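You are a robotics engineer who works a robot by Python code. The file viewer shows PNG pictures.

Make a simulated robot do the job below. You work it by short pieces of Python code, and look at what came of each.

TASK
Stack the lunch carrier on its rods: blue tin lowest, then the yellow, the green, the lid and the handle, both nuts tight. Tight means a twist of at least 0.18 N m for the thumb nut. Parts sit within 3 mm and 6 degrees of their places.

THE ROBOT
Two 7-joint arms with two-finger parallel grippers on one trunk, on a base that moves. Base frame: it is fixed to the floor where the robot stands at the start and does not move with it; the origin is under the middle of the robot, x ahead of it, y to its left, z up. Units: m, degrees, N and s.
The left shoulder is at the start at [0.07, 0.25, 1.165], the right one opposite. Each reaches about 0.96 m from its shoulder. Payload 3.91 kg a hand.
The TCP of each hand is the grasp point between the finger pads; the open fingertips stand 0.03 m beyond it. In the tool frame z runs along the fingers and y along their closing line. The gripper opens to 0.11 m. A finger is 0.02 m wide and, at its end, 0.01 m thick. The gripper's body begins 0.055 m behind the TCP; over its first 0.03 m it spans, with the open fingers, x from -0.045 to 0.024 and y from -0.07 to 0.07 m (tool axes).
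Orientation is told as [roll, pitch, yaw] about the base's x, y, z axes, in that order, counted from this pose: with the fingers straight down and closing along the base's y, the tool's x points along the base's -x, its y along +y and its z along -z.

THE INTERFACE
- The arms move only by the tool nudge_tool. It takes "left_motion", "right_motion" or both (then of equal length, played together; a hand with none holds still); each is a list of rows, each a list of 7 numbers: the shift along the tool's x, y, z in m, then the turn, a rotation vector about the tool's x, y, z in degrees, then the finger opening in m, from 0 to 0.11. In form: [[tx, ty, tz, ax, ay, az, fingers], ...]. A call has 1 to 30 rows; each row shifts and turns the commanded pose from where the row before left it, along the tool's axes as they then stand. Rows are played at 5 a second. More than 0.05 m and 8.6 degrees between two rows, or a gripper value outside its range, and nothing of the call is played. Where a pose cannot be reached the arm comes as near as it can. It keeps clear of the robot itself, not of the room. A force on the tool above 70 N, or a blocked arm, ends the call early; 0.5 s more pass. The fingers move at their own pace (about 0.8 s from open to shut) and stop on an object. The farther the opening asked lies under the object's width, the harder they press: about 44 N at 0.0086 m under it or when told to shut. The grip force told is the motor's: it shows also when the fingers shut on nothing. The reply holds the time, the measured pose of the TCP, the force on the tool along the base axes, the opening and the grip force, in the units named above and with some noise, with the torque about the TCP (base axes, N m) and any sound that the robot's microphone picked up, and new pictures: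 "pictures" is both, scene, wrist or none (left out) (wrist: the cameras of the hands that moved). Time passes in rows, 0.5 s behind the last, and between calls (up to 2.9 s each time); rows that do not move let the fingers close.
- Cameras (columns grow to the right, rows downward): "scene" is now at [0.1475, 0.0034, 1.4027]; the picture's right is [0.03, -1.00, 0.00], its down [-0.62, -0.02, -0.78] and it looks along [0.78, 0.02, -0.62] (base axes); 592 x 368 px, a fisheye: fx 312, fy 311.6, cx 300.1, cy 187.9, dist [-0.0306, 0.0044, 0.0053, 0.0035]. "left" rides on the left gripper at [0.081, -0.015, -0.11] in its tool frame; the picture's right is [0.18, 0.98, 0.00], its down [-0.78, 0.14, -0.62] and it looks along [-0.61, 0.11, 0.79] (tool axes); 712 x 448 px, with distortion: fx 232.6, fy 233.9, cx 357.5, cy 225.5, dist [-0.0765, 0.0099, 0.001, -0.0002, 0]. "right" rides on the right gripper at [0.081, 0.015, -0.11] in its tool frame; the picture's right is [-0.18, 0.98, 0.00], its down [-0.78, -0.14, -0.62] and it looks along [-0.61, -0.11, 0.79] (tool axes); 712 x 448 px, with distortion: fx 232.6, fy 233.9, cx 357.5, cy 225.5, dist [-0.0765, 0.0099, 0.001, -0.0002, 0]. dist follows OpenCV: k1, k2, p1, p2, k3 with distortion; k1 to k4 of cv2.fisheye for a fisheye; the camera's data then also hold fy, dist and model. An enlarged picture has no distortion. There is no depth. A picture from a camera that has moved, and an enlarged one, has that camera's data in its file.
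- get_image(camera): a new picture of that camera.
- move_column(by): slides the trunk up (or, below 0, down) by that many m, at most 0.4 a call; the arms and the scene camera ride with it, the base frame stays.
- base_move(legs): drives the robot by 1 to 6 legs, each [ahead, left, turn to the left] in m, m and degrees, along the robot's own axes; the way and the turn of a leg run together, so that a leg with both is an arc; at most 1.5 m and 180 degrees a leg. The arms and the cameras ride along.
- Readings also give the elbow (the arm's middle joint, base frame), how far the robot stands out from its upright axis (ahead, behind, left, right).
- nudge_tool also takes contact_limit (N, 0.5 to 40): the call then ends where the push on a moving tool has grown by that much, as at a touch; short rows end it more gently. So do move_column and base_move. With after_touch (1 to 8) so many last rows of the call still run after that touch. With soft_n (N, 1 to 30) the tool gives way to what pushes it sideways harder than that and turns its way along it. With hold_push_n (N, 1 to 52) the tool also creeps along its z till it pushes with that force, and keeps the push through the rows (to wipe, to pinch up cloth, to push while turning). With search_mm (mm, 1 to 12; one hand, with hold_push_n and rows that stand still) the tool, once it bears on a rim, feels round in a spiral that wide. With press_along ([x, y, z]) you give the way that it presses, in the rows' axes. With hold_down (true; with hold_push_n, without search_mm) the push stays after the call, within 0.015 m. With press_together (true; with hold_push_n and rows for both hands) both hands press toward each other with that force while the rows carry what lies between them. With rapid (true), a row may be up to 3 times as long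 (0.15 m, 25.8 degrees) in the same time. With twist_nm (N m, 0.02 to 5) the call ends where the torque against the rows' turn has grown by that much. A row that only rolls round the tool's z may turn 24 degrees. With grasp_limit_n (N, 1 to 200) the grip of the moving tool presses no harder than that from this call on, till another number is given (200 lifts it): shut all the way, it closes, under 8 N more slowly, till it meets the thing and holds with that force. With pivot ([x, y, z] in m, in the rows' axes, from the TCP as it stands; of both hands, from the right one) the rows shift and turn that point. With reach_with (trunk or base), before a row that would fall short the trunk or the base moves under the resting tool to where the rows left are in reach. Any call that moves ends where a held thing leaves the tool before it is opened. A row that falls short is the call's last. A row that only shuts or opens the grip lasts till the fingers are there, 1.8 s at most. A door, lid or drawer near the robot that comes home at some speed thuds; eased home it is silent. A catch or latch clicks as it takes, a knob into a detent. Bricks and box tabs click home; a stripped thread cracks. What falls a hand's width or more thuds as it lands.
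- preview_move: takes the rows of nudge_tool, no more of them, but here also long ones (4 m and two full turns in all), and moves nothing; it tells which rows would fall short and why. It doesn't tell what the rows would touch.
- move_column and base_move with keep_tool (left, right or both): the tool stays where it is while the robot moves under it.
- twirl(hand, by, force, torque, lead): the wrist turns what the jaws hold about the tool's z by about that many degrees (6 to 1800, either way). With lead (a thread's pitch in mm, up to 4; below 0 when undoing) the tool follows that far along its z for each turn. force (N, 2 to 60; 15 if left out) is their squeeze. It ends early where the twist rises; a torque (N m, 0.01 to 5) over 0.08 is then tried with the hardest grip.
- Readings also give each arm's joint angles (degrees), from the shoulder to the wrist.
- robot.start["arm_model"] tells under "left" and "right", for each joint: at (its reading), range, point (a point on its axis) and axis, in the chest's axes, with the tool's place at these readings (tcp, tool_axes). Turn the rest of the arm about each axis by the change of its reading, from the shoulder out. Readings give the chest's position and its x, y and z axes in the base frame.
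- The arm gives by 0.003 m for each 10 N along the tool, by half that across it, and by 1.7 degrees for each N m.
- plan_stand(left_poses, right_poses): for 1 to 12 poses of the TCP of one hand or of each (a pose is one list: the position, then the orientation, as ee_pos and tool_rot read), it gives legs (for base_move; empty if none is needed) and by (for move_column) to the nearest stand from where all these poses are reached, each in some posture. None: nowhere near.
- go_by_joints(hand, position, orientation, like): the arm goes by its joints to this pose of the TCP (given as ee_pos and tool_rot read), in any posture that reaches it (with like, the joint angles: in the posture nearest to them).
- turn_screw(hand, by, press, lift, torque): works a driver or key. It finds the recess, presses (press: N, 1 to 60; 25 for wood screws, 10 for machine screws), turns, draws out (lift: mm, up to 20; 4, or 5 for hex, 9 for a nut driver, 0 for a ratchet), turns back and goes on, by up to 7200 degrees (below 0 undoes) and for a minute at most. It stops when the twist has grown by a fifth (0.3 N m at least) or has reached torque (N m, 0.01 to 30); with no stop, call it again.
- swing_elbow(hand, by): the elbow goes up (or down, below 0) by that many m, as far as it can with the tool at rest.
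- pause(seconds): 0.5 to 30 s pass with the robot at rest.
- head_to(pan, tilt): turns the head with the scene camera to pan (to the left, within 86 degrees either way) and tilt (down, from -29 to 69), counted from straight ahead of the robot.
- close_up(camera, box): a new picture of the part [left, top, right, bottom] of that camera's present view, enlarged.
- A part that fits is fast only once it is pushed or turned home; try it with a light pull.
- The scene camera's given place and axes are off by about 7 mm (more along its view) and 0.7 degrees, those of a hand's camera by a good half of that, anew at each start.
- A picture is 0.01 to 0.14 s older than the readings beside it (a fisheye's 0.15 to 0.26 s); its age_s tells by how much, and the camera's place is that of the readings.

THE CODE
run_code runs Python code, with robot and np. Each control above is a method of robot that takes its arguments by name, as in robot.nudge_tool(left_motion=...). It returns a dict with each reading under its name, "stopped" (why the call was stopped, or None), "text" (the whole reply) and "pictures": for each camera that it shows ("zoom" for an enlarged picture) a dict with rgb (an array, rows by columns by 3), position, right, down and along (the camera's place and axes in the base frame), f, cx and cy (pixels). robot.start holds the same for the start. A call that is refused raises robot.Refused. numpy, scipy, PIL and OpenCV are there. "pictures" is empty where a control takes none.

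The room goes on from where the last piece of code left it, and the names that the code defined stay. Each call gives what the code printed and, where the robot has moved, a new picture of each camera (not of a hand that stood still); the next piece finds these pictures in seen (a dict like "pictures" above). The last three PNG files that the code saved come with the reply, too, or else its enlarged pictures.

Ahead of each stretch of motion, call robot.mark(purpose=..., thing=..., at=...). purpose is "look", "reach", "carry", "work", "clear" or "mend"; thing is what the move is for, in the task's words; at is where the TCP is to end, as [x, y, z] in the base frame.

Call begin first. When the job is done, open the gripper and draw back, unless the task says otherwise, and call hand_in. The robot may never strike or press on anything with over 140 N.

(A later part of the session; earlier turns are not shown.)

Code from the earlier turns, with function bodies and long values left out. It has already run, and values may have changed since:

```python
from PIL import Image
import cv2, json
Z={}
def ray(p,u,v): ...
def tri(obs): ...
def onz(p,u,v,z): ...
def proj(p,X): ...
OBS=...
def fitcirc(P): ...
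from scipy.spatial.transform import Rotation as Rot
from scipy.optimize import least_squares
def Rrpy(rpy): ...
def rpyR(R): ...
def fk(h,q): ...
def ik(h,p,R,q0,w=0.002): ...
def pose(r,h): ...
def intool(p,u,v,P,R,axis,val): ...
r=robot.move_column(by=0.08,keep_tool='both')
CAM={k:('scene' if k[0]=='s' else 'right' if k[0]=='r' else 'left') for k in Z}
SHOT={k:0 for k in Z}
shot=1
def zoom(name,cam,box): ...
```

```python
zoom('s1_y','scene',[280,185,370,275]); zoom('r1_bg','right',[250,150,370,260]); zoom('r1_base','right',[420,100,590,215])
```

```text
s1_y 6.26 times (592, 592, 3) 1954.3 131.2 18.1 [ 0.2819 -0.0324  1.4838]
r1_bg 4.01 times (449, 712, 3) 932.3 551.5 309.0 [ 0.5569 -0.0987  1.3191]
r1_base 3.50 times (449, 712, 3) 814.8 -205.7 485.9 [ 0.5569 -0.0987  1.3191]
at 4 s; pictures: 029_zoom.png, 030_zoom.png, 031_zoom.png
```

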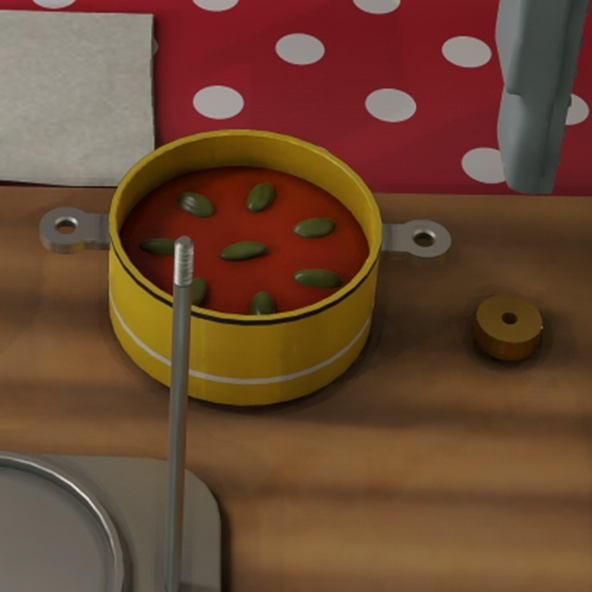

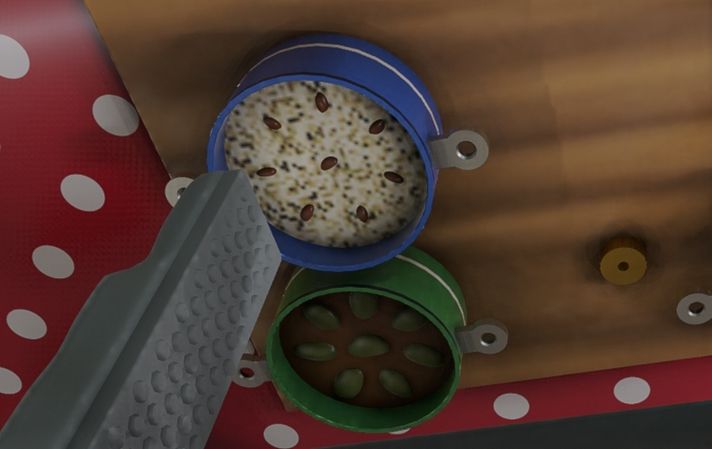

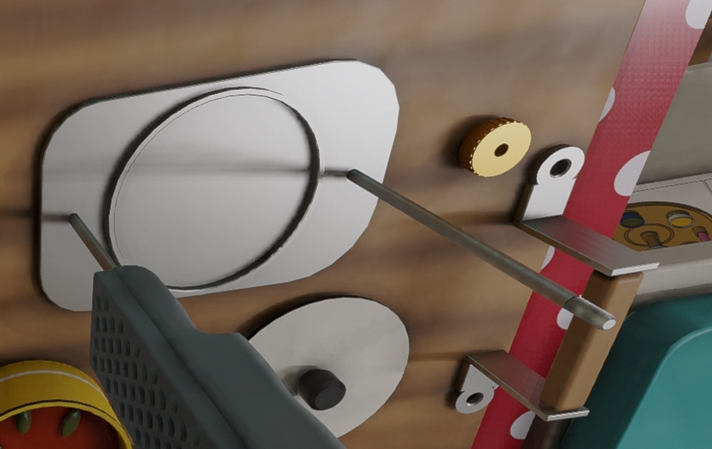

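```python
zoom('r1_y','right',[355,175,465,250]); zoom('l1_base','left',[55,135,215,255]); zoom('l1_h','left',[240,165,340,260])
```

```text
r1_y 5.90 times (449, 712, 3) 1372.9 39.3 303.0 [ 0.5569 -0.0987  1.3191]
l1_base 3.29 times (449, 712, 3) 765.4 1167.6 341.3 [0.4399 0.3104 1.2301]
l1_h 4.64 times (449, 712, 3) 1078.9 675.9 286.6 [0.4399 0.3104 1.2301]
at 4 s; pictures: 032_zoom.png, 033_zoom.png, 034_zoom.png
```

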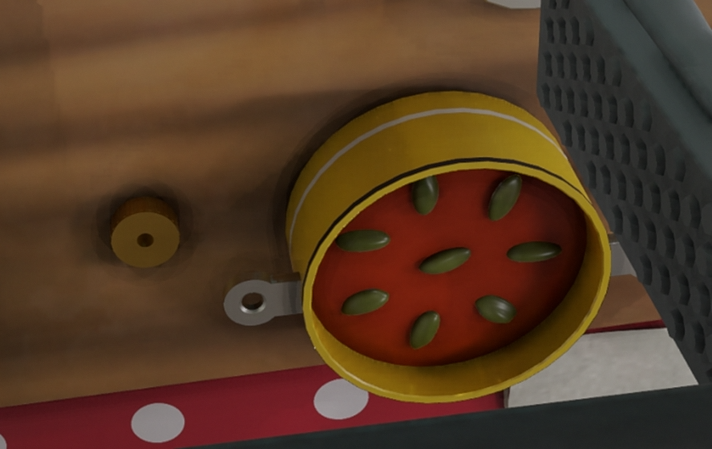

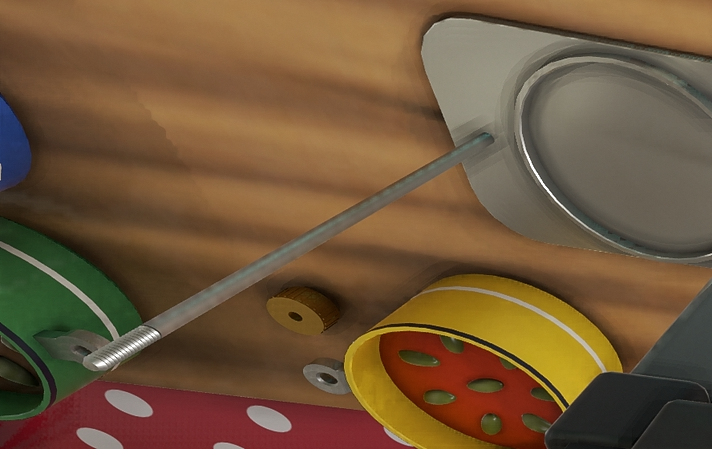

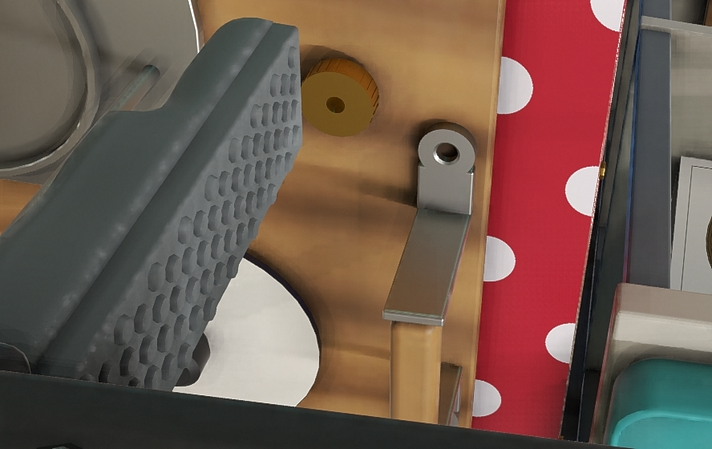

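```python
def add(name,*o): OBS.setdefault(name,[]).extend(o)
OBS.pop('hcorner')
add('nut1',('s1_h',229.5,406),('r1_base',501.5,150),('l1_h',335.5,105))
add('hh1',('s1_h',146,377.5),('r1_base',561,166.5),('l1_h',446.5,152))
add('hh2',('r_b2',392,349),('r1_base',475,399),('s1_h',233,117))
add('rodLfoot',('s1_base',124,383),('s1_h',405.5,416),('r1_base',352,175))
add('rodRfoot',('s_base',491,378),('s1_base',491,397),('r1_base',73,218),('l1_base',488,138))
add('rodLtip',('s1_base',69.5,63.5),('r1_base',609.5,324))
add('rodRtip',('s1_base',502,76),('s1_y',183.5,240),('l1_base',88,362.5))
add('knob',('s1_base',160,109),('s1_h',443,141),('r1_base',329,394))
add('blueL',('s1_bg',107.5,351),('r1_bg',465.5,150))
add('blueR',('s1_bg',442,357))
add('greenL',('s1_bg',85,158),('r1_bg',488.5,339))
add('greenR',('s_blue',374,181),('s1_bg',378.5,163),('r1_bg',246,373))
add('bluebean',('s1_bg',266.5,368.5),('r1_bg',329,163))
add('nut2',('s_yel',485,333),('s1_y',509,318.5),('r1_y',145,240),('l1_base',295,316))
add('yelR',('s_yel',402,267),('s1_y',424,237),('r1_y',252,302),('l1_base',326,378))
add('yelL',('s_yel',76.5,299),('s1_y',65.5,226),('s1_base',393,63.5))
add('yelbean',('s_yel',243,302),('s1_y',243,251),('r1_y',445,261),('l1_base',485,386))
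add('topB',('r_b2',566,233),('s_handle',97,233),('s1_h',107,209),('r1_base',660,264),('l1_h',443,322))
add('topA',('r_b2',511,251),('s_handle',152,226),('s1_h',162,209),('r1_base',611,274),('l1_h',383,316))
EXTRA=[]  # functions of point dict giving residuals in sigma
EXTRA.append(lambda X:np.r_[(X['rodLtip']-X['rodLfoot'])[:2]/0.0007,(X['rodRtip']-X['rodRfoot'])[:2]/0.0007,(X['rodLtip']-X['rodRtip'])[2]/0.0003,(X['nut1']-X['nut2'])[2]/0.0003,
   [(X[k]-X['blueL'])[2]/0.0003 for k in ('blueR','greenL','greenR','yelL','yelR')]])
CAL={c:np.zeros(6) for c in ('scene','left','right')}; SH={}; PT={}
def camB(p): return np.array([p['right'],p['down'],p['along']]).T
def corr(name,cal=None,sh=None):
    cal=cal or CAL; sh=SH if sh is None else sh
    p=Z[name]; c=cal[CAM[name]]; B=camB(p); U,_,Vt=np.linalg.svd(B); B=U@Vt
    s=sh.get((CAM[name],SHOT[name]),np.zeros(6))
    pos=p['position']+B@c[:3]+s[:3]; B=Rot.from_rotvec(s[3:]).as_matrix()@B@Rot.from_rotvec(c[3:]).as_matrix()
    q=dict(p); q.update(position=pos,right=B[:,0],down=B[:,1],along=B[:,2]); return q
def BA(verbose=True,sp=0.0005,sr=0.05):
    global CAL,SH,PT
    names=[k for k in OBS if len({(CAM[o[0]],SHOT[o[0]]) for o in OBS[k]})>=2]
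    pics=sorted({o[0] for k in names for o in OBS[k]}); shots=sorted({(CAM[n],SHOT[n]) for n in pics}); cams=['scene','left','right']
    x0=np.r_[np.concatenate([CAL[c] for c in cams]),np.concatenate([SH.get(s,np.zeros(6)) for s in shots]),np.concatenate([PT[k] if k in PT else tri(OBS[k])[0] for k in names])]
    def un(x):
        cal={c:x[6*i:6*i+6] for i,c in enumerate(cams)}; sh={s:x[18+6*i:24+6*i] for i,s in enumerate(shots)}; b=18+6*len(shots)
        return cal,sh,{k:x[b+3*i:b+3*i+3] for i,k in enumerate(names)}
    def f(x,det=False):
        cal,sh,X=un(x); C={n:corr(n,cal,sh) for n in pics}; res=[];D={}
        for k in names:
            for n,u,v in OBS[k]:
                e=proj(C[n],X[k])-[u,v]; D[(k,n)]=e
                mm=Z[n]['f']/np.linalg.norm(X[k]-Z[n]['position'])/1000
                res.append(e/np.hypot(1.0,0.2*mm))
        if det: return D
        for c in cams:
            s=1 if c=='scene' else 0.6
            res.append(cal[c]/(s*np.r_[0.004,0.004,0.006,[np.radians(0.45)]*3]))
        for s in shots: res.append(sh[s]/np.r_[[sp]*3,[np.radians(sr)]*3])
        for e in EXTRA: res.append(e(X))
        return np.concatenate(res)
    s=least_squares(f,x0,x_scale=0.001,loss='soft_l1',f_scale=2.0)
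    CAL,SH,PT=un(s.x); cov=np.linalg.inv(s.jac.T@s.jac); _,_,SD=un(np.sqrt(np.diag(cov)))
    if verbose:
        print('cost',s.cost,len(s.fun),len(x0))
        for c in cams: print(c,CAL[c][:3]*1000,np.degrees(CAL[c][3:]))
        for k,v in SH.items(): print(k,np.round(v[:3]*1000,2),np.round(np.degrees(v[3:]),3))
        for k in names: print(k,PT[k],np.round(SD[k]*1000,1))
        print('big',{k:np.round(e,1).tolist() for k,e in f(s.x,True).items() if np.linalg.norm(e)>2.2})
BA()
for a,b in (('rodLtip','rodRtip'),('blueL','blueR'),('yelL','yelR'),('greenL','greenR'),('hh1','hh2')):
    d=PT[a]-PT[b]; print(a,(PT[a]+PT[b])/2,np.linalg.norm(d),np.degrees(np.arctan2(d[1],d[0]))-90)
```

```text
cost 32.0191095592204 233 111
scene [-2.6265  2.698   8.3158] [ 0.2859  0.3838 -0.1903]
left [ 0.6118  0.0633 -2.7678] [0.1913 0.1213 0.1848]
right [-1.8324  0.7424 -0.1628] [ 0.0014 -0.0998 -0.3103]
('left', 0) [-0.08  0.14  0.28] [ 0.008 -0.021 -0.005]
('left', 1) [ 0.07 -0.11 -0.24] [-0.008  0.028  0.003]
('right', 0) [-0.06 -0.24 -0.15] [-0.014  0.01  -0.002]
('right', 1) [0.04 0.17 0.17] [ 0.007 -0.007  0.007]
('scene', 0) [0.06 0.13 0.15] [-0.002 -0.001 -0.004]
('scene', 1) [-0.03 -0.1  -0.22] [-0.001 -0.003  0.002]
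nut1 [0.6617 0.2708 0.875 ] [2.1 1.7 3.2]
hh1 [0.6702 0.314  0.867 ] [2.2 1.7 3.3]
rodLfoot [0.6797 0.2046 0.8665] [2.2 1.8 3.2]
rodLtip [0.6794 0.2041 1.0451] [2.1 1.7 2.6]
rodRtip [0.711  0.0602 1.0451] [2.3 2.  2.6]
knob [0.8019 0.235  0.8925] [2.8 2.  3.4]
blueL [ 0.78   -0.1343  0.9089] [2.8 2.7 3.1]
blueR [ 0.8139 -0.2778  0.909 ] [3.3 3.4 3.1]
greenL [ 0.9011 -0.1221  0.9088] [3.4 2.9 3.1]
bluebean [ 0.7969 -0.2054  0.8983] [3.1 3.  3.2]
hh2 [0.8118 0.3462 0.8703] [3.  2.4 3.7]
rodRfoot [0.7111 0.0603 0.8661] [2.4 2.  3.2]
greenR [ 0.9349 -0.2649  0.9088] [3.8 3.5 3.1]
nut2 [ 0.8692 -0.0457  0.875 ] [3.1 2.6 3.2]
yelR [ 0.8722 -0.0065  0.9089] [3.1 2.4 3.1]
yelL [0.8412 0.1377 0.9089] [2.9 2.1 3.1]
yelbean [0.8563 0.0656 0.8987] [2.9 2.2 3.2]
topB [0.697  0.3316 0.9329] [2.3 1.8 3.1]
topA [0.703  0.3113 0.9327] [2.3 1.8 3.1]
big {('knob', 'r_b2'): [1.2, 2.6]}
rodLtip [0.6952 0.1322 1.0451] 0.14736853696131394 12.368821837820704
blueL [ 0.797  -0.206   0.9089] 0.14750016628442728 13.315565923623055
yelL [0.8567 0.0656 0.9089] 0.14743461040763053 12.114286902688647
greenL [ 0.918  -0.1935  0.9088] 0.14679590900476464 13.328227173039835
hh1 [0.741  0.3301 0.8687] 0.14527848399399698 -257.18463056011416
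at 4 s; pictures: none, as the robot has not moved
```

```python
def overlay(name,curves,fn,sc=2,box=None,pic=None):
    p=pic if pic is not None else corr(name); im=Z[name]['rgb'].copy()
    if box is None: box=[0,0,im.shape[1],im.shape[0]]
    im=cv2.resize(im[box[1]:box[3],box[0]:box[2]],None,fx=sc,fy=sc,interpolation=cv2.INTER_CUBIC)
    for C,col in curves:
        for X in np.atleast_2d(C):
            u=(proj(p,X)-box[:2]+0.5)*sc-0.5; cv2.circle(im,(int(round(u[0])),int(round(u[1]))),1,col,-1)
    if fn: Image.fromarray(im).save(fn)
    return im
def circ(c,r,z=None,n=48,R=np.eye(3)):
    a=np.linspace(0,2*np.pi,n,endpoint=False); c=np.array([c[0],c[1],c[2] if z is None else z])
    return c+(R@np.c_[r*np.cos(a),r*np.sin(a),0*a].T).T
cb=(PT['blueL']+PT['blueR'])/2; cy=(PT['yelL']+PT['yelR'])/2; cg=(PT['greenL']+PT['greenR'])/2
cur=lambda c:[(circ(c,0.0555,0.916),(255,0,0)),(circ(c,0.053,0.916),(255,255,0)),(circ(c,0.052,0.897),(0,255,255)),(circ(c,0.055,0.865),(255,0,255))]
overlay('s1_bg',cur(cb)+cur(cg),'a.png',2,[50,50,500,550]); overlay('r1_bg',cur(cb)+cur(cg),'b.png',2,[160,10,520,449]); overlay('s1_y',cur(cy),'c.png',2,[20,100,470,420])
```

```text
at 4 s; pictures: a.png, b.png, c.png
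```

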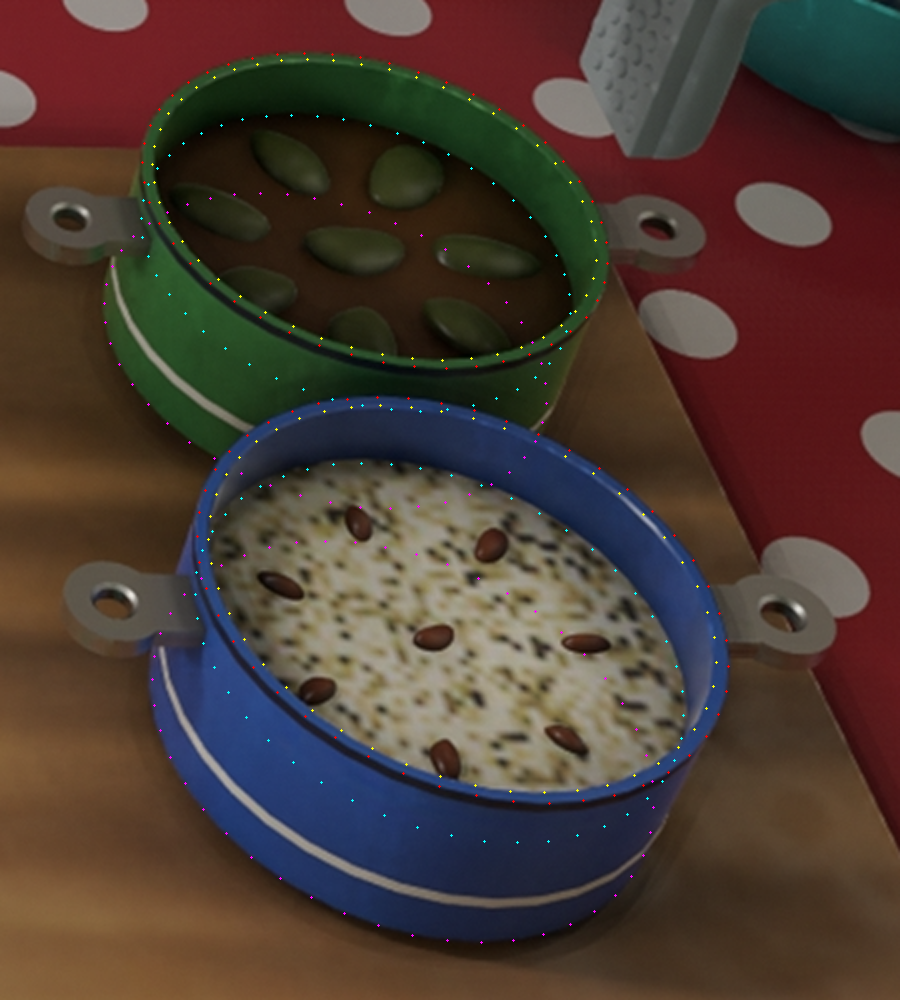

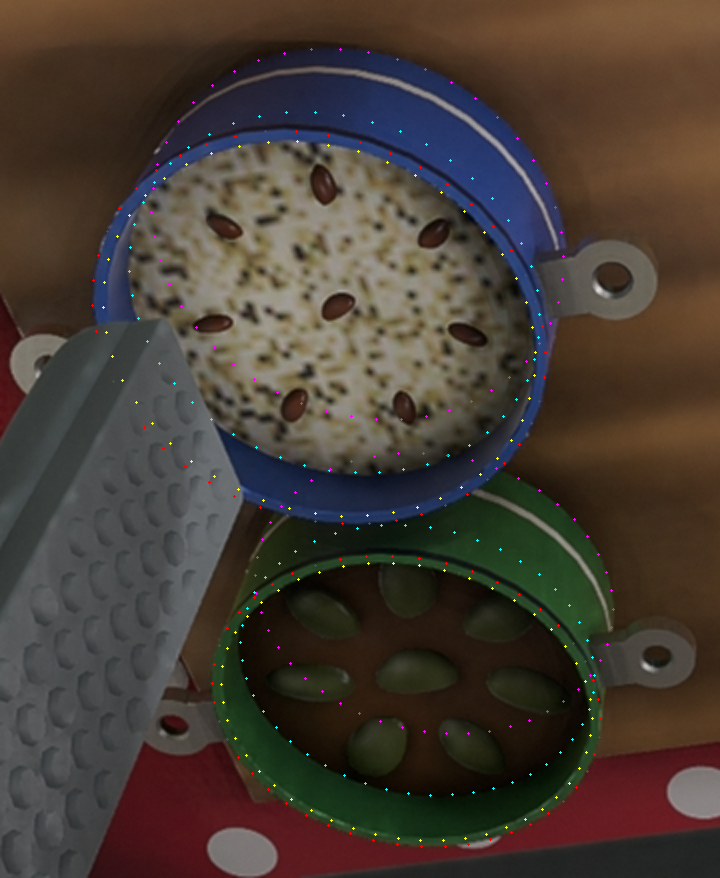

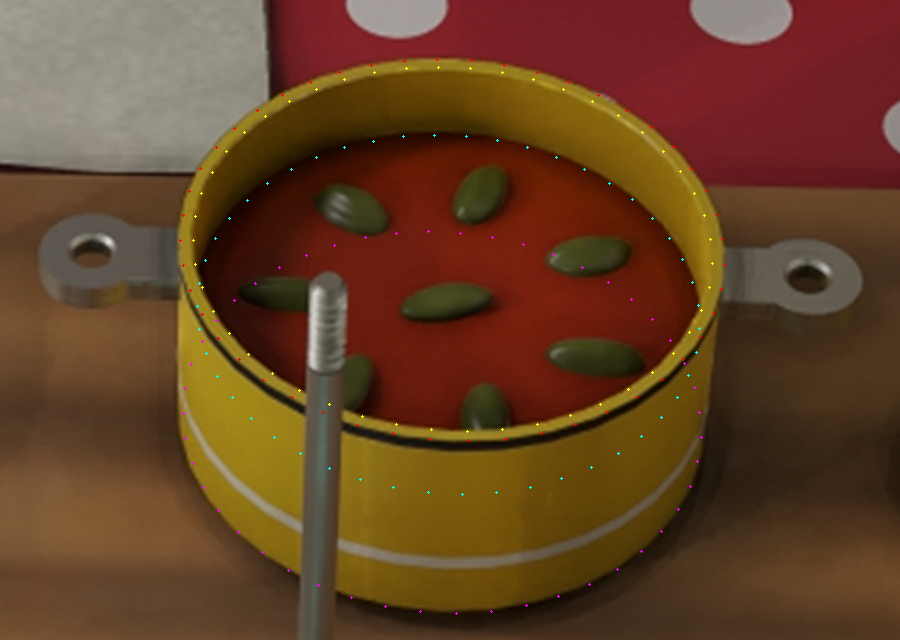

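```python
from scipy.spatial.transform import Slerp
from scipy.interpolate import interp1d
from scipy.ndimage import uniform_filter1d
last=r
GR={'left':0.11,'right':0.11}
def Ryaw(y): return Rrpy([0,0,y])
def path(P0,R0,g0,wps,step=0.04,ang=7.5,blend=0.03,ease=True,nmin=1):
    """wps: list of (P,R or None,grip or None); returns list of poses"""
    Ps=[np.array(P0,float)];Rs=[R0];gs=[g0]
    for w in wps:
        Ps.append(np.array(w[0],float)); Rs.append(Rs[-1] if w[1] is None else w[1]); gs.append(gs[-1] if len(w)<3 or w[2] is None else w[2])
    Ps=np.array(Ps); rv=np.array([Rot.from_matrix(R@R0.T).as_rotvec() for R in Rs])
    L=[max(np.linalg.norm(Ps[i+1]-Ps[i])/step,np.degrees(np.linalg.norm(rv[i+1]-rv[i]))/ang,1e-3) for i in range(len(Ps)-1)]
    s=np.r_[0,np.cumsum(L)]; ds=0.02; ss=np.linspace(0,s[-1],max(int(s[-1]/ds),2)+1)
    Y=interp1d(s,np.c_[Ps,rv,gs],axis=0)(ss)
    k=int(2*blend/step/ds)|1
    if len(wps)>1 and k>1 and k<len(ss):
        h=k//2; Yp=np.r_[2*Y[0]-Y[h:0:-1],Y,2*Y[-1]-Y[-2:-h-2:-1]]; Y=uniform_filter1d(Yp,k,axis=0)[h:-h]
    if ease:
        a=min(1.5,s[-1]); n=max(int(np.ceil(s[-1]+a)),nmin); t=np.linspace(0,1,1001); ta=min(0.5,a/n)
        v=np.minimum(1,np.minimum(t,1-t)/ta); c=np.cumsum(v); c=(c-c[0])/(c[-1]-c[0]); sk=np.interp(np.arange(1,n+1)/n,t,c)*s[-1]
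    else:
        n=max(int(np.ceil(s[-1])),nmin); sk=np.arange(1,n+1)/n*s[-1]
    Yk=interp1d(ss,Y,axis=0,bounds_error=False,fill_value='extrapolate')(sk)
    return [(y[:3],Rot.from_rotvec(y[3:6]).as_matrix()@R0,float(np.clip(y[6],0,0.11))) for y in Yk]
def torows(P,R,poses):
    rows=[]
    for p,r_,g in poses:
        rows.append([float(x) for x in np.r_[R.T@(p-P),np.degrees(Rot.from_matrix(R.T@r_).as_rotvec()),g]]); P,R=p,r_
    return rows
def show(r,hs=('right',)):
    print('stopped:',r['stopped'],'clock',r['clock'])
    for h in hs: print(h,r[h+'_ee_pos'],r[h+'_tool_rot'],'F',r[h+'_wrist_force'],'T',r[h+'_wrist_torque'],'w',r[h+'_gripper_width'],r[h+'_finger_force'],'q',r[h+'_joint angles'],'el',r[h+'_elbow'])
    ks=set(robot.start.keys())
    for l in r['text'].split('\n'):
        if l.split(':')[0] not in ks: print('  >',l)
LOG=[]
def go(h,wps,extra=None,pre=False,start=None,step=0.04,ang=7.5,blend=0.03,ease=True,nmin=1,**kw):
    global last,shot
    P,R=start or pose(last,h)
    poses=path(P,R,GR[h],wps,step,ang,blend,ease,nmin); rows=torows(P,R,poses)+(extra or [])
    if pre:
        print(len(rows),robot.preview_move(**{h+'_motion':rows})['text']); return
    r=robot.nudge_tool(**{h+'_motion':rows},**kw); last=r; shot+=1; GR[h]=rows[-1][6]; LOG.append((h,poses[-1],r))
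    show(r,(h,)); p,R=pose(r,h); print('err mm',1000*(p-poses[-1][0]),'deg',np.degrees(Rot.from_matrix(R@poses[-1][1].T).as_rotvec()))
    return r
def axis_of(a,b):
    d=PT[a]-PT[b]; th=np.degrees(np.arctan2(d[1],d[0]))-90; return (PT[a]+PT[b])/2,th
def uvec(th): return np.array([np.cos(np.radians(th)),np.sin(np.radians(th)),0])
c,th=axis_of('blueL','blueR')
G=c-0.0535*uvec(th); G[2]=c[2]+0.007+0.03-0.014
print(G,th)
wp=[(G+[0,0,0.055],Ryaw(th-90),0.03)]
go('right',wp,pre=True)
robot.mark(purpose='reach',thing='blue tin',at=G.tolist())
go('right',wp);
```

```text
[ 0.7449 -0.2183  0.9319] 13.315565923623055
14 every row is in reach
stopped: None clock 8.0
right [0.7447, -0.2184, 0.9904] [0.0, 0.1, -76.5] F [0.1, -0.1, 0.2] T [0.04, 0.0, -0.02] w 0.0299 0.0 q [83.1, 54.7, -90.9, 107.7, -96.0, 84.8, -37.2] el [0.5745, -0.5502, 1.2173]
  > right joints allow a turn about the tool's z of: [210.0, -130.0]
err mm [-0.1902 -0.058   3.4835] deg [0.0973 0.0232 0.1844]
at 8 s; pictures: scene, right
```

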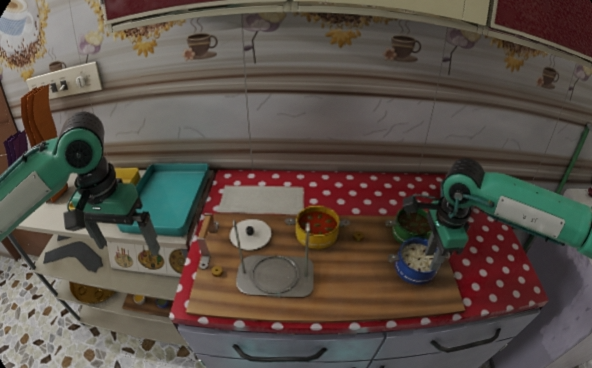

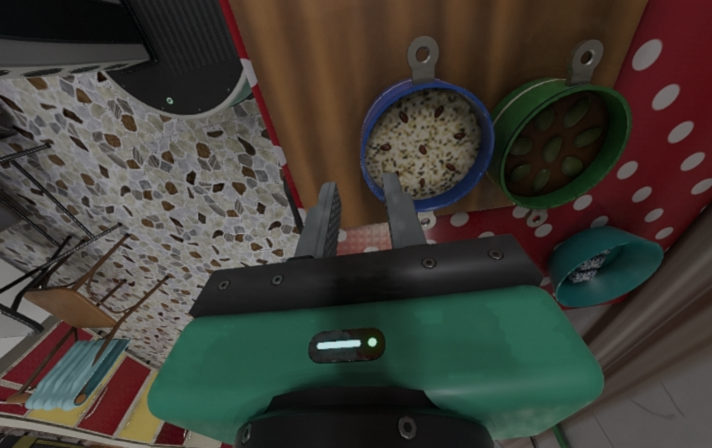

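```python
print(seen['right']['position'],last['pictures'].keys())
zoom('r2_b','right',[340,25,520,225]); zoom('r2_g','right',[480,25,650,235]); zoom('s2_b','scene',[380,200,470,290])
for n in ('r2_b','r2_g'):
    print(n,{k:np.round(proj(corr(n),PT[k]),1).tolist() for k in ('blueL','blueR','bluebean','greenL','greenR')})
```

```text
[ 0.7394 -0.1364  1.1008] dict_keys([])
r2_b 2.04 times (449, 712, 3) 474.7 191.6 449.9 [ 0.7394 -0.1364  1.1008]
r2_g 1.84 times (449, 712, 3) 427.2 -63.5 430.2 [ 0.7394 -0.1364  1.1008]
s2_b 5.01 times (592, 592, 3) 1562.6 -410.7 -36.8 [ 0.2819 -0.0331  1.4852]
r2_b {'blueL': [328.0, 77.9], 'blueR': [327.2, 442.0], 'bluebean': [322.2, 290.8], 'greenL': [721.6, 58.1], 'greenR': [572.9, 433.8]}
r2_g {'blueL': [59.3, 95.4], 'blueR': [58.5, 423.1], 'bluebean': [54.0, 287.0], 'greenL': [413.5, 77.6], 'greenR': [279.7, 415.7]}
at 8 s; pictures: 038_zoom.png, 039_zoom.png, 040_zoom.png
```

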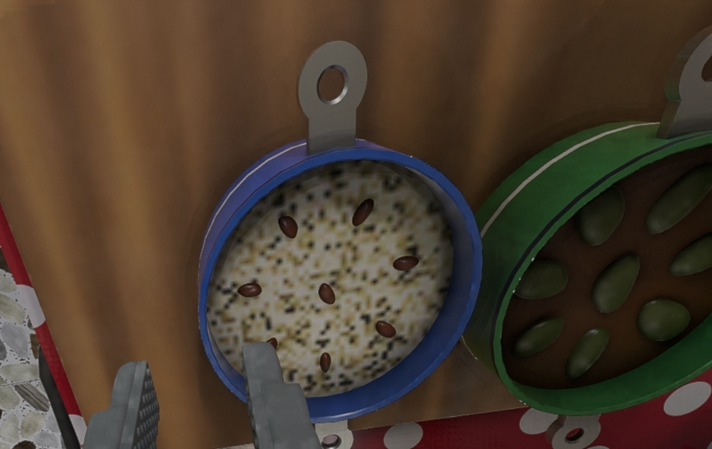

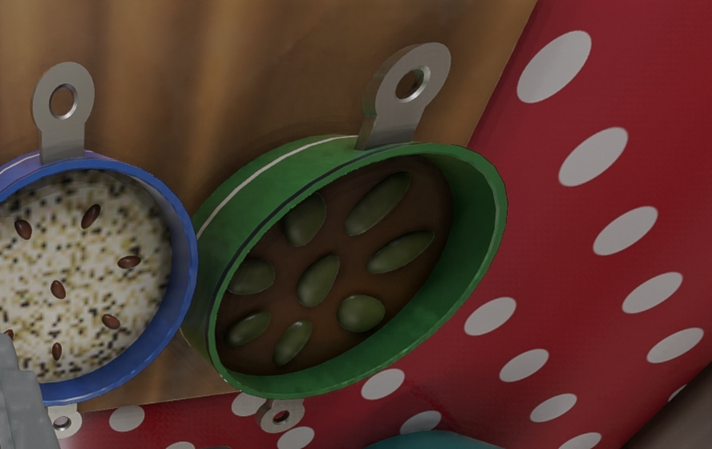

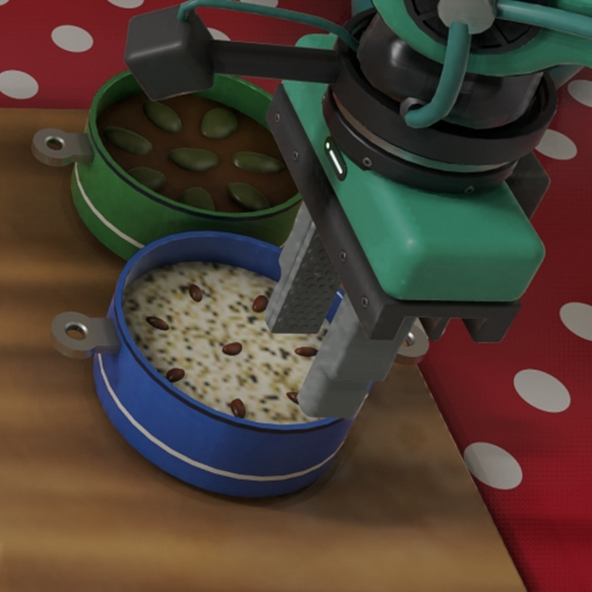

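```python
from scipy.signal import fftconvolve
def projN(p,X):
    d=X-p['position']; z=d@p['along']
    return np.stack([p['cx']+p['f']*(d@p['right'])/z,p['cy']+p['f']*(d@p['down'])/z],-1)
def rect(name,X0,half=0.018,res=0.0001,R=np.eye(3),pic=None):
    p=pic or corr(name); n=int(half/res); g=np.arange(-n,n+1)*res
    A,B=np.meshgrid(g,g)  # col -> -y ; row -> -x
    X=np.array(X0)+(-B[...,None])*R[:,0]+(-A[...,None])*R[:,1]
    uv=projN(p,X).astype(np.float32)
    return cv2.remap(Z[name]['rgb'],uv[...,0],uv[...,1],cv2.INTER_CUBIC,borderMode=cv2.BORDER_REPLICATE),n
TILES=[]
def findc(name,X0,radii,search=0.004,R=np.eye(3),half=0.018,label='',cap=6.0):
    res=0.0001; im,n=rect(name,X0,half,res,R)
    f=cv2.GaussianBlur(np.log(im.astype(np.float32)+12),(0,0),1.5)*100
    gx=cv2.Sobel(f,cv2.CV_32F,1,0)/8; gy=cv2.Sobel(f,cv2.CV_32F,0,1)/8
    m=int(search/res); sc=np.zeros((2*m+1,2*m+1))
    for r_ in radii:
        for a in np.linspace(0,2*np.pi,90,endpoint=False):
            cx,cy=n+r_/res*np.cos(a),n+r_/res*np.sin(a)
            g=cv2.getRectSubPix(np.linalg.norm(gx*np.cos(a)+gy*np.sin(a),axis=2).astype(np.float32),(2*m+1,2*m+1),(cx,cy))
            sc+=np.sqrt(np.minimum(g,cap))
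    i,j=np.unravel_index(np.argmax(cv2.GaussianBlur(sc,(0,0),1)),sc.shape)
    X=np.array(X0)-(i-m)*res*R[:,0]-(j-m)*res*R[:,1]
    t=np.clip(im.astype(float)*(150/np.percentile(im,85)),0,255).astype(np.uint8)
    for r_ in radii:
        for a in np.linspace(0,2*np.pi,24,endpoint=False): cv2.circle(t,(int(round(n+j-m+r_/res*np.cos(a))),int(round(n+i-m+r_/res*np.sin(a)))),1,(255,0,0),-1)
    cv2.drawMarker(t,(n+j-m,n+i-m),(0,255,0),cv2.MARKER_CROSS,10); cv2.putText(t,name+' '+label,(4,14),0,0.5,(255,255,0),1)
    TILES.append(cv2.resize(t,(361,361))); u=proj(corr(name),X)
    return (name,float(u[0]),float(u[1])),X
def sheet(fn='t.png',cols=4):
    global TILES
    T=TILES+[np.zeros_like(TILES[0])]*((-len(TILES))%cols if len(TILES)>cols else 0)
    Image.fromarray(np.vstack([np.hstack(T[i:i+cols]) for i in range(0,len(T),cols)])).save(fn); TILES=[]
def raw_uv(cam,X,p=None):
    p=p or seen[cam]; d=np.array(X)-p['position']; c=np.array([[[d@p['right'],d@p['down'],d@p['along']]]],float)
    K=np.array([[p['f'],0,p['cx']],[0,p['fy'],p['cy']],[0,0,1.]])
    if p.get('model')=='fisheye': return cv2.fisheye.projectPoints(c,np.zeros(3),np.zeros(3),K,np.array(p['dist']))[0].ravel()
    return cv2.projectPoints(c,np.zeros(3),np.zeros(3),K,np.array(p['dist']))[0].ravel()
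def zoomat(name,cam,X,hw=None):
    p=robot.get_image(camera=cam)['pictures'][cam]; u=raw_uv(cam,X,p); hw=hw or (45 if cam=='scene' else 32)
    H,W=p['rgb'].shape[:2]
    r=robot.close_up(camera=cam,box=[int(max(0,u[0]-hw)),int(max(0,u[1]-hw)),int(min(W,u[0]+hw)),int(min(H,u[1]+hw))])
    Z[name]=r['pictures']['zoom']; CAM[name]=cam; SHOT[name]=shot; return Z[name]
for k in ('blueL','blueR','greenL','greenR'):
    zoomat('r2_'+k,'right',PT[k]); o,X=findc('r2_'+k,PT[k],[0.0112,0.0053],label=k); print(k,o,1000*(X-PT[k]))
for n,k in (('s1_bg','blueL'),('s1_bg','blueR'),('r1_bg','blueL'),('r_blue','blueL'),('s1_y','yelL'),('s1_y','yelR'),('l1_h','hh1'),('s1_h','hh1')):
    o,X=findc(n,PT[k],[0.0112,0.0053],label=k,search=0.002); print(k,o,1000*(X-PT[k]))
sheet()
```

```text
blueL ('r2_blueL', 387.43506653212705, 250.81723969511313) [ 1.8 -1.8  0. ]
blueR ('r2_blueR', 383.28157855116604, 231.32448410748918) [ 1.9 -0.2  0. ]
greenL ('r2_greenL', 372.5658457595182, 251.52257094963431) [ 0.8 -1.8  0. ]
greenR ('r2_greenR', 378.6924733466641, 239.50693977094824) [ 2.1 -1.   0. ]
blueL ('s1_bg', 107.09618144484278, 349.7940962285256) [0.3 0.  0. ]
blueR ('s1_bg', 440.69370041251983, 356.4251522052314) [0.2 0.4 0. ]
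blueL ('r1_bg', 465.8188244668241, 149.79726568080832) [-0.1  0.   0. ]
blueL ('r_blue', 557.9577439868631, 256.53915981282825) [ 0.2 -0.3  0. ]
yelL ('s1_y', 65.65353848171661, 224.69727393966136) [0.6 0.3 0. ]
yelR ('s1_y', 423.55949355596823, 237.6253402778966) [0.1 0.4 0. ]
hh1 ('l1_h', 446.06540593816345, 153.44058136262882) [0.7 0.2 0. ]
hh1 ('s1_h', 144.99807918590454, 376.3108844945949) [0.3 0.4 0. ]
at 8 s; pictures: t.png
```

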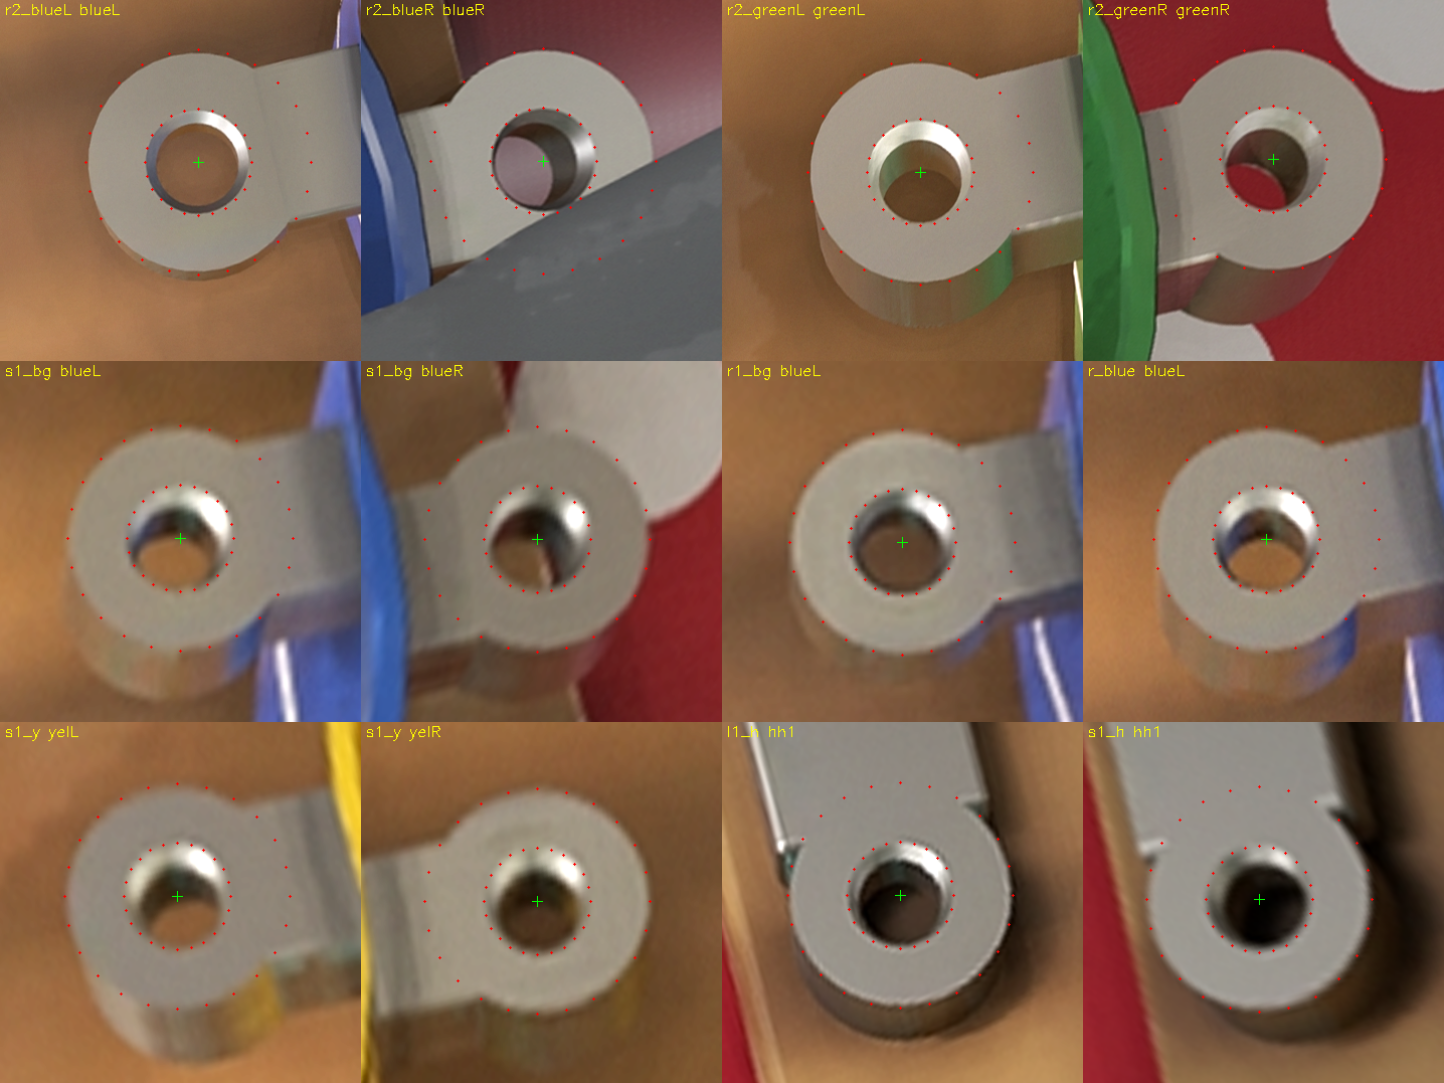

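```python
EAR=[0.011,0.0051]
for k in ('blueL','blueR','greenL','greenR'):
    o,X=findc('r2_'+k,PT[k],EAR); add(k,o)
add('bluebean',('r2_b',326.5,293.5))
for k in ('blueL','blueR','greenL','greenR','yelL','yelR','hh1','nut1','nut2'):
    for i,o in enumerate(OBS[k]):
        if o[0] in ('l_tins',) or (k,o[0])==('greenR','r1_bg'): continue
        X0=onz(corr(o[0]),o[1],o[2],PT[k][2])
        o2,X=findc(o[0],X0,[0.0138,0.003] if 'nut' in k else EAR,search=0.001,label=k); OBS[k][i]=o2
        if 'nut' not in k: TILES.pop()
TILES=TILES[4:]
sheet()
BA()
for a,b in (('rodLtip','rodRtip'),('blueL','blueR'),('yelL','yelR'),('greenL','greenR'),('hh1','hh2')):
    print(a,axis_of(a,b),np.linalg.norm(PT[a]-PT[b]))
P,R=pose(last,'right')
zoomat('r2_f','right',P+R@[0,0,0.03],45)
tips=[P+R@[sx*0.01,sy*(0.015+t),0.03] for sx in (-1,1) for sy in (-1,1) for t in (0,0.01)]
overlay('r2_f',[(np.array(tips),(255,0,0))],'a.png',2)
overlay('s2_b',[(np.array(tips),(255,0,0))],'b.png',4,[230,260,420,440]);
```

```text
cost 31.657566942921434 249 117
scene [-2.4082  3.0514  7.584 ] [ 0.2657  0.4519 -0.2156]
left [ 0.4384 -0.4472 -2.5504] [0.2029 0.1434 0.1783]
right [-2.4115  1.2971 -0.4608] [ 0.0496 -0.2262 -0.3398]
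('left', 0) [-0.15  0.08  0.25] [ 0.003 -0.017  0.002]
('left', 1) [ 0.11 -0.04 -0.22] [-0.003  0.025 -0.004]
('right', 0) [-0.11 -0.17 -0.21] [-0.009  0.012  0.   ]
('right', 1) [0.13 0.1  0.15] [ 0.004 -0.011  0.023]
('right', 2) [-0.    0.01  0.1 ] [ 0.003  0.004 -0.019]
('scene', 0) [0.08 0.11 0.05] [ 0.007  0.006 -0.007]
('scene', 1) [-0.05 -0.09 -0.12] [-0.009 -0.011  0.004]
nut1 [0.6625 0.2705 0.8727] [1.3 1.2 2.4]
hh1 [0.6716 0.3142 0.865 ] [1.4 1.3 2.4]
rodLfoot [0.6805 0.2041 0.8645] [1.1 1.1 2.3]
rodLtip [0.6802 0.2037 1.0439] [1.1 1.1 2.2]
rodRtip [0.7118 0.0593 1.0439] [0.9 1.  2.2]
knob [0.8031 0.2344 0.8905] [1.6 1.4 2.6]
blueL [ 0.7814 -0.1361  0.9069] [0.9 0.8 2.3]
blueR [ 0.8157 -0.2801  0.907 ] [1.  0.9 2.3]
greenL [ 0.903  -0.1241  0.9068] [1.2 1.  2.3]
bluebean [ 0.7985 -0.2076  0.8961] [1.  0.8 2.3]
hh2 [0.8131 0.346  0.8681] [2.  2.  2.9]
rodRfoot [0.712  0.0593 0.8642] [1.  0.9 2.3]
greenR [ 0.938  -0.2677  0.9069] [1.3 1.1 2.3]
nut2 [ 0.8711 -0.0473  0.8727] [1.2 1.  2.3]
yelR [ 0.8741 -0.0077  0.9069] [1.1 1.  2.3]
yelL [0.8433 0.1371 0.9069] [1.3 1.2 2.3]
yelbean [0.8579 0.0645 0.8967] [1.2 1.1 2.4]
topB [0.6979 0.3315 0.931 ] [1.5 1.3 2.4]
topA [0.7039 0.3111 0.9308] [1.4 1.3 2.4]
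big {('knob', 'r_b2'): [1.2, 2.7]}
rodLtip (array([0.696 , 0.1315, 1.0439]), np.float64(12.344368599450192)) 0.14786418369968618
blueL (array([ 0.7986, -0.2081,  0.907 ]), np.float64(13.388378842598797)) 0.14797796233437754
yelL (array([0.8587, 0.0647, 0.9069]), np.float64(12.03427878139938)) 0.1480355938064436
greenL (array([ 0.9205, -0.1959,  0.9068]), np.float64(13.673218042909255)) 0.1478769446973289
hh1 (array([0.7424, 0.3301, 0.8665]), np.float64(-257.3286169937582)) 0.14501285759944763
at 8 s; pictures: t.png, a.png, b.png
```

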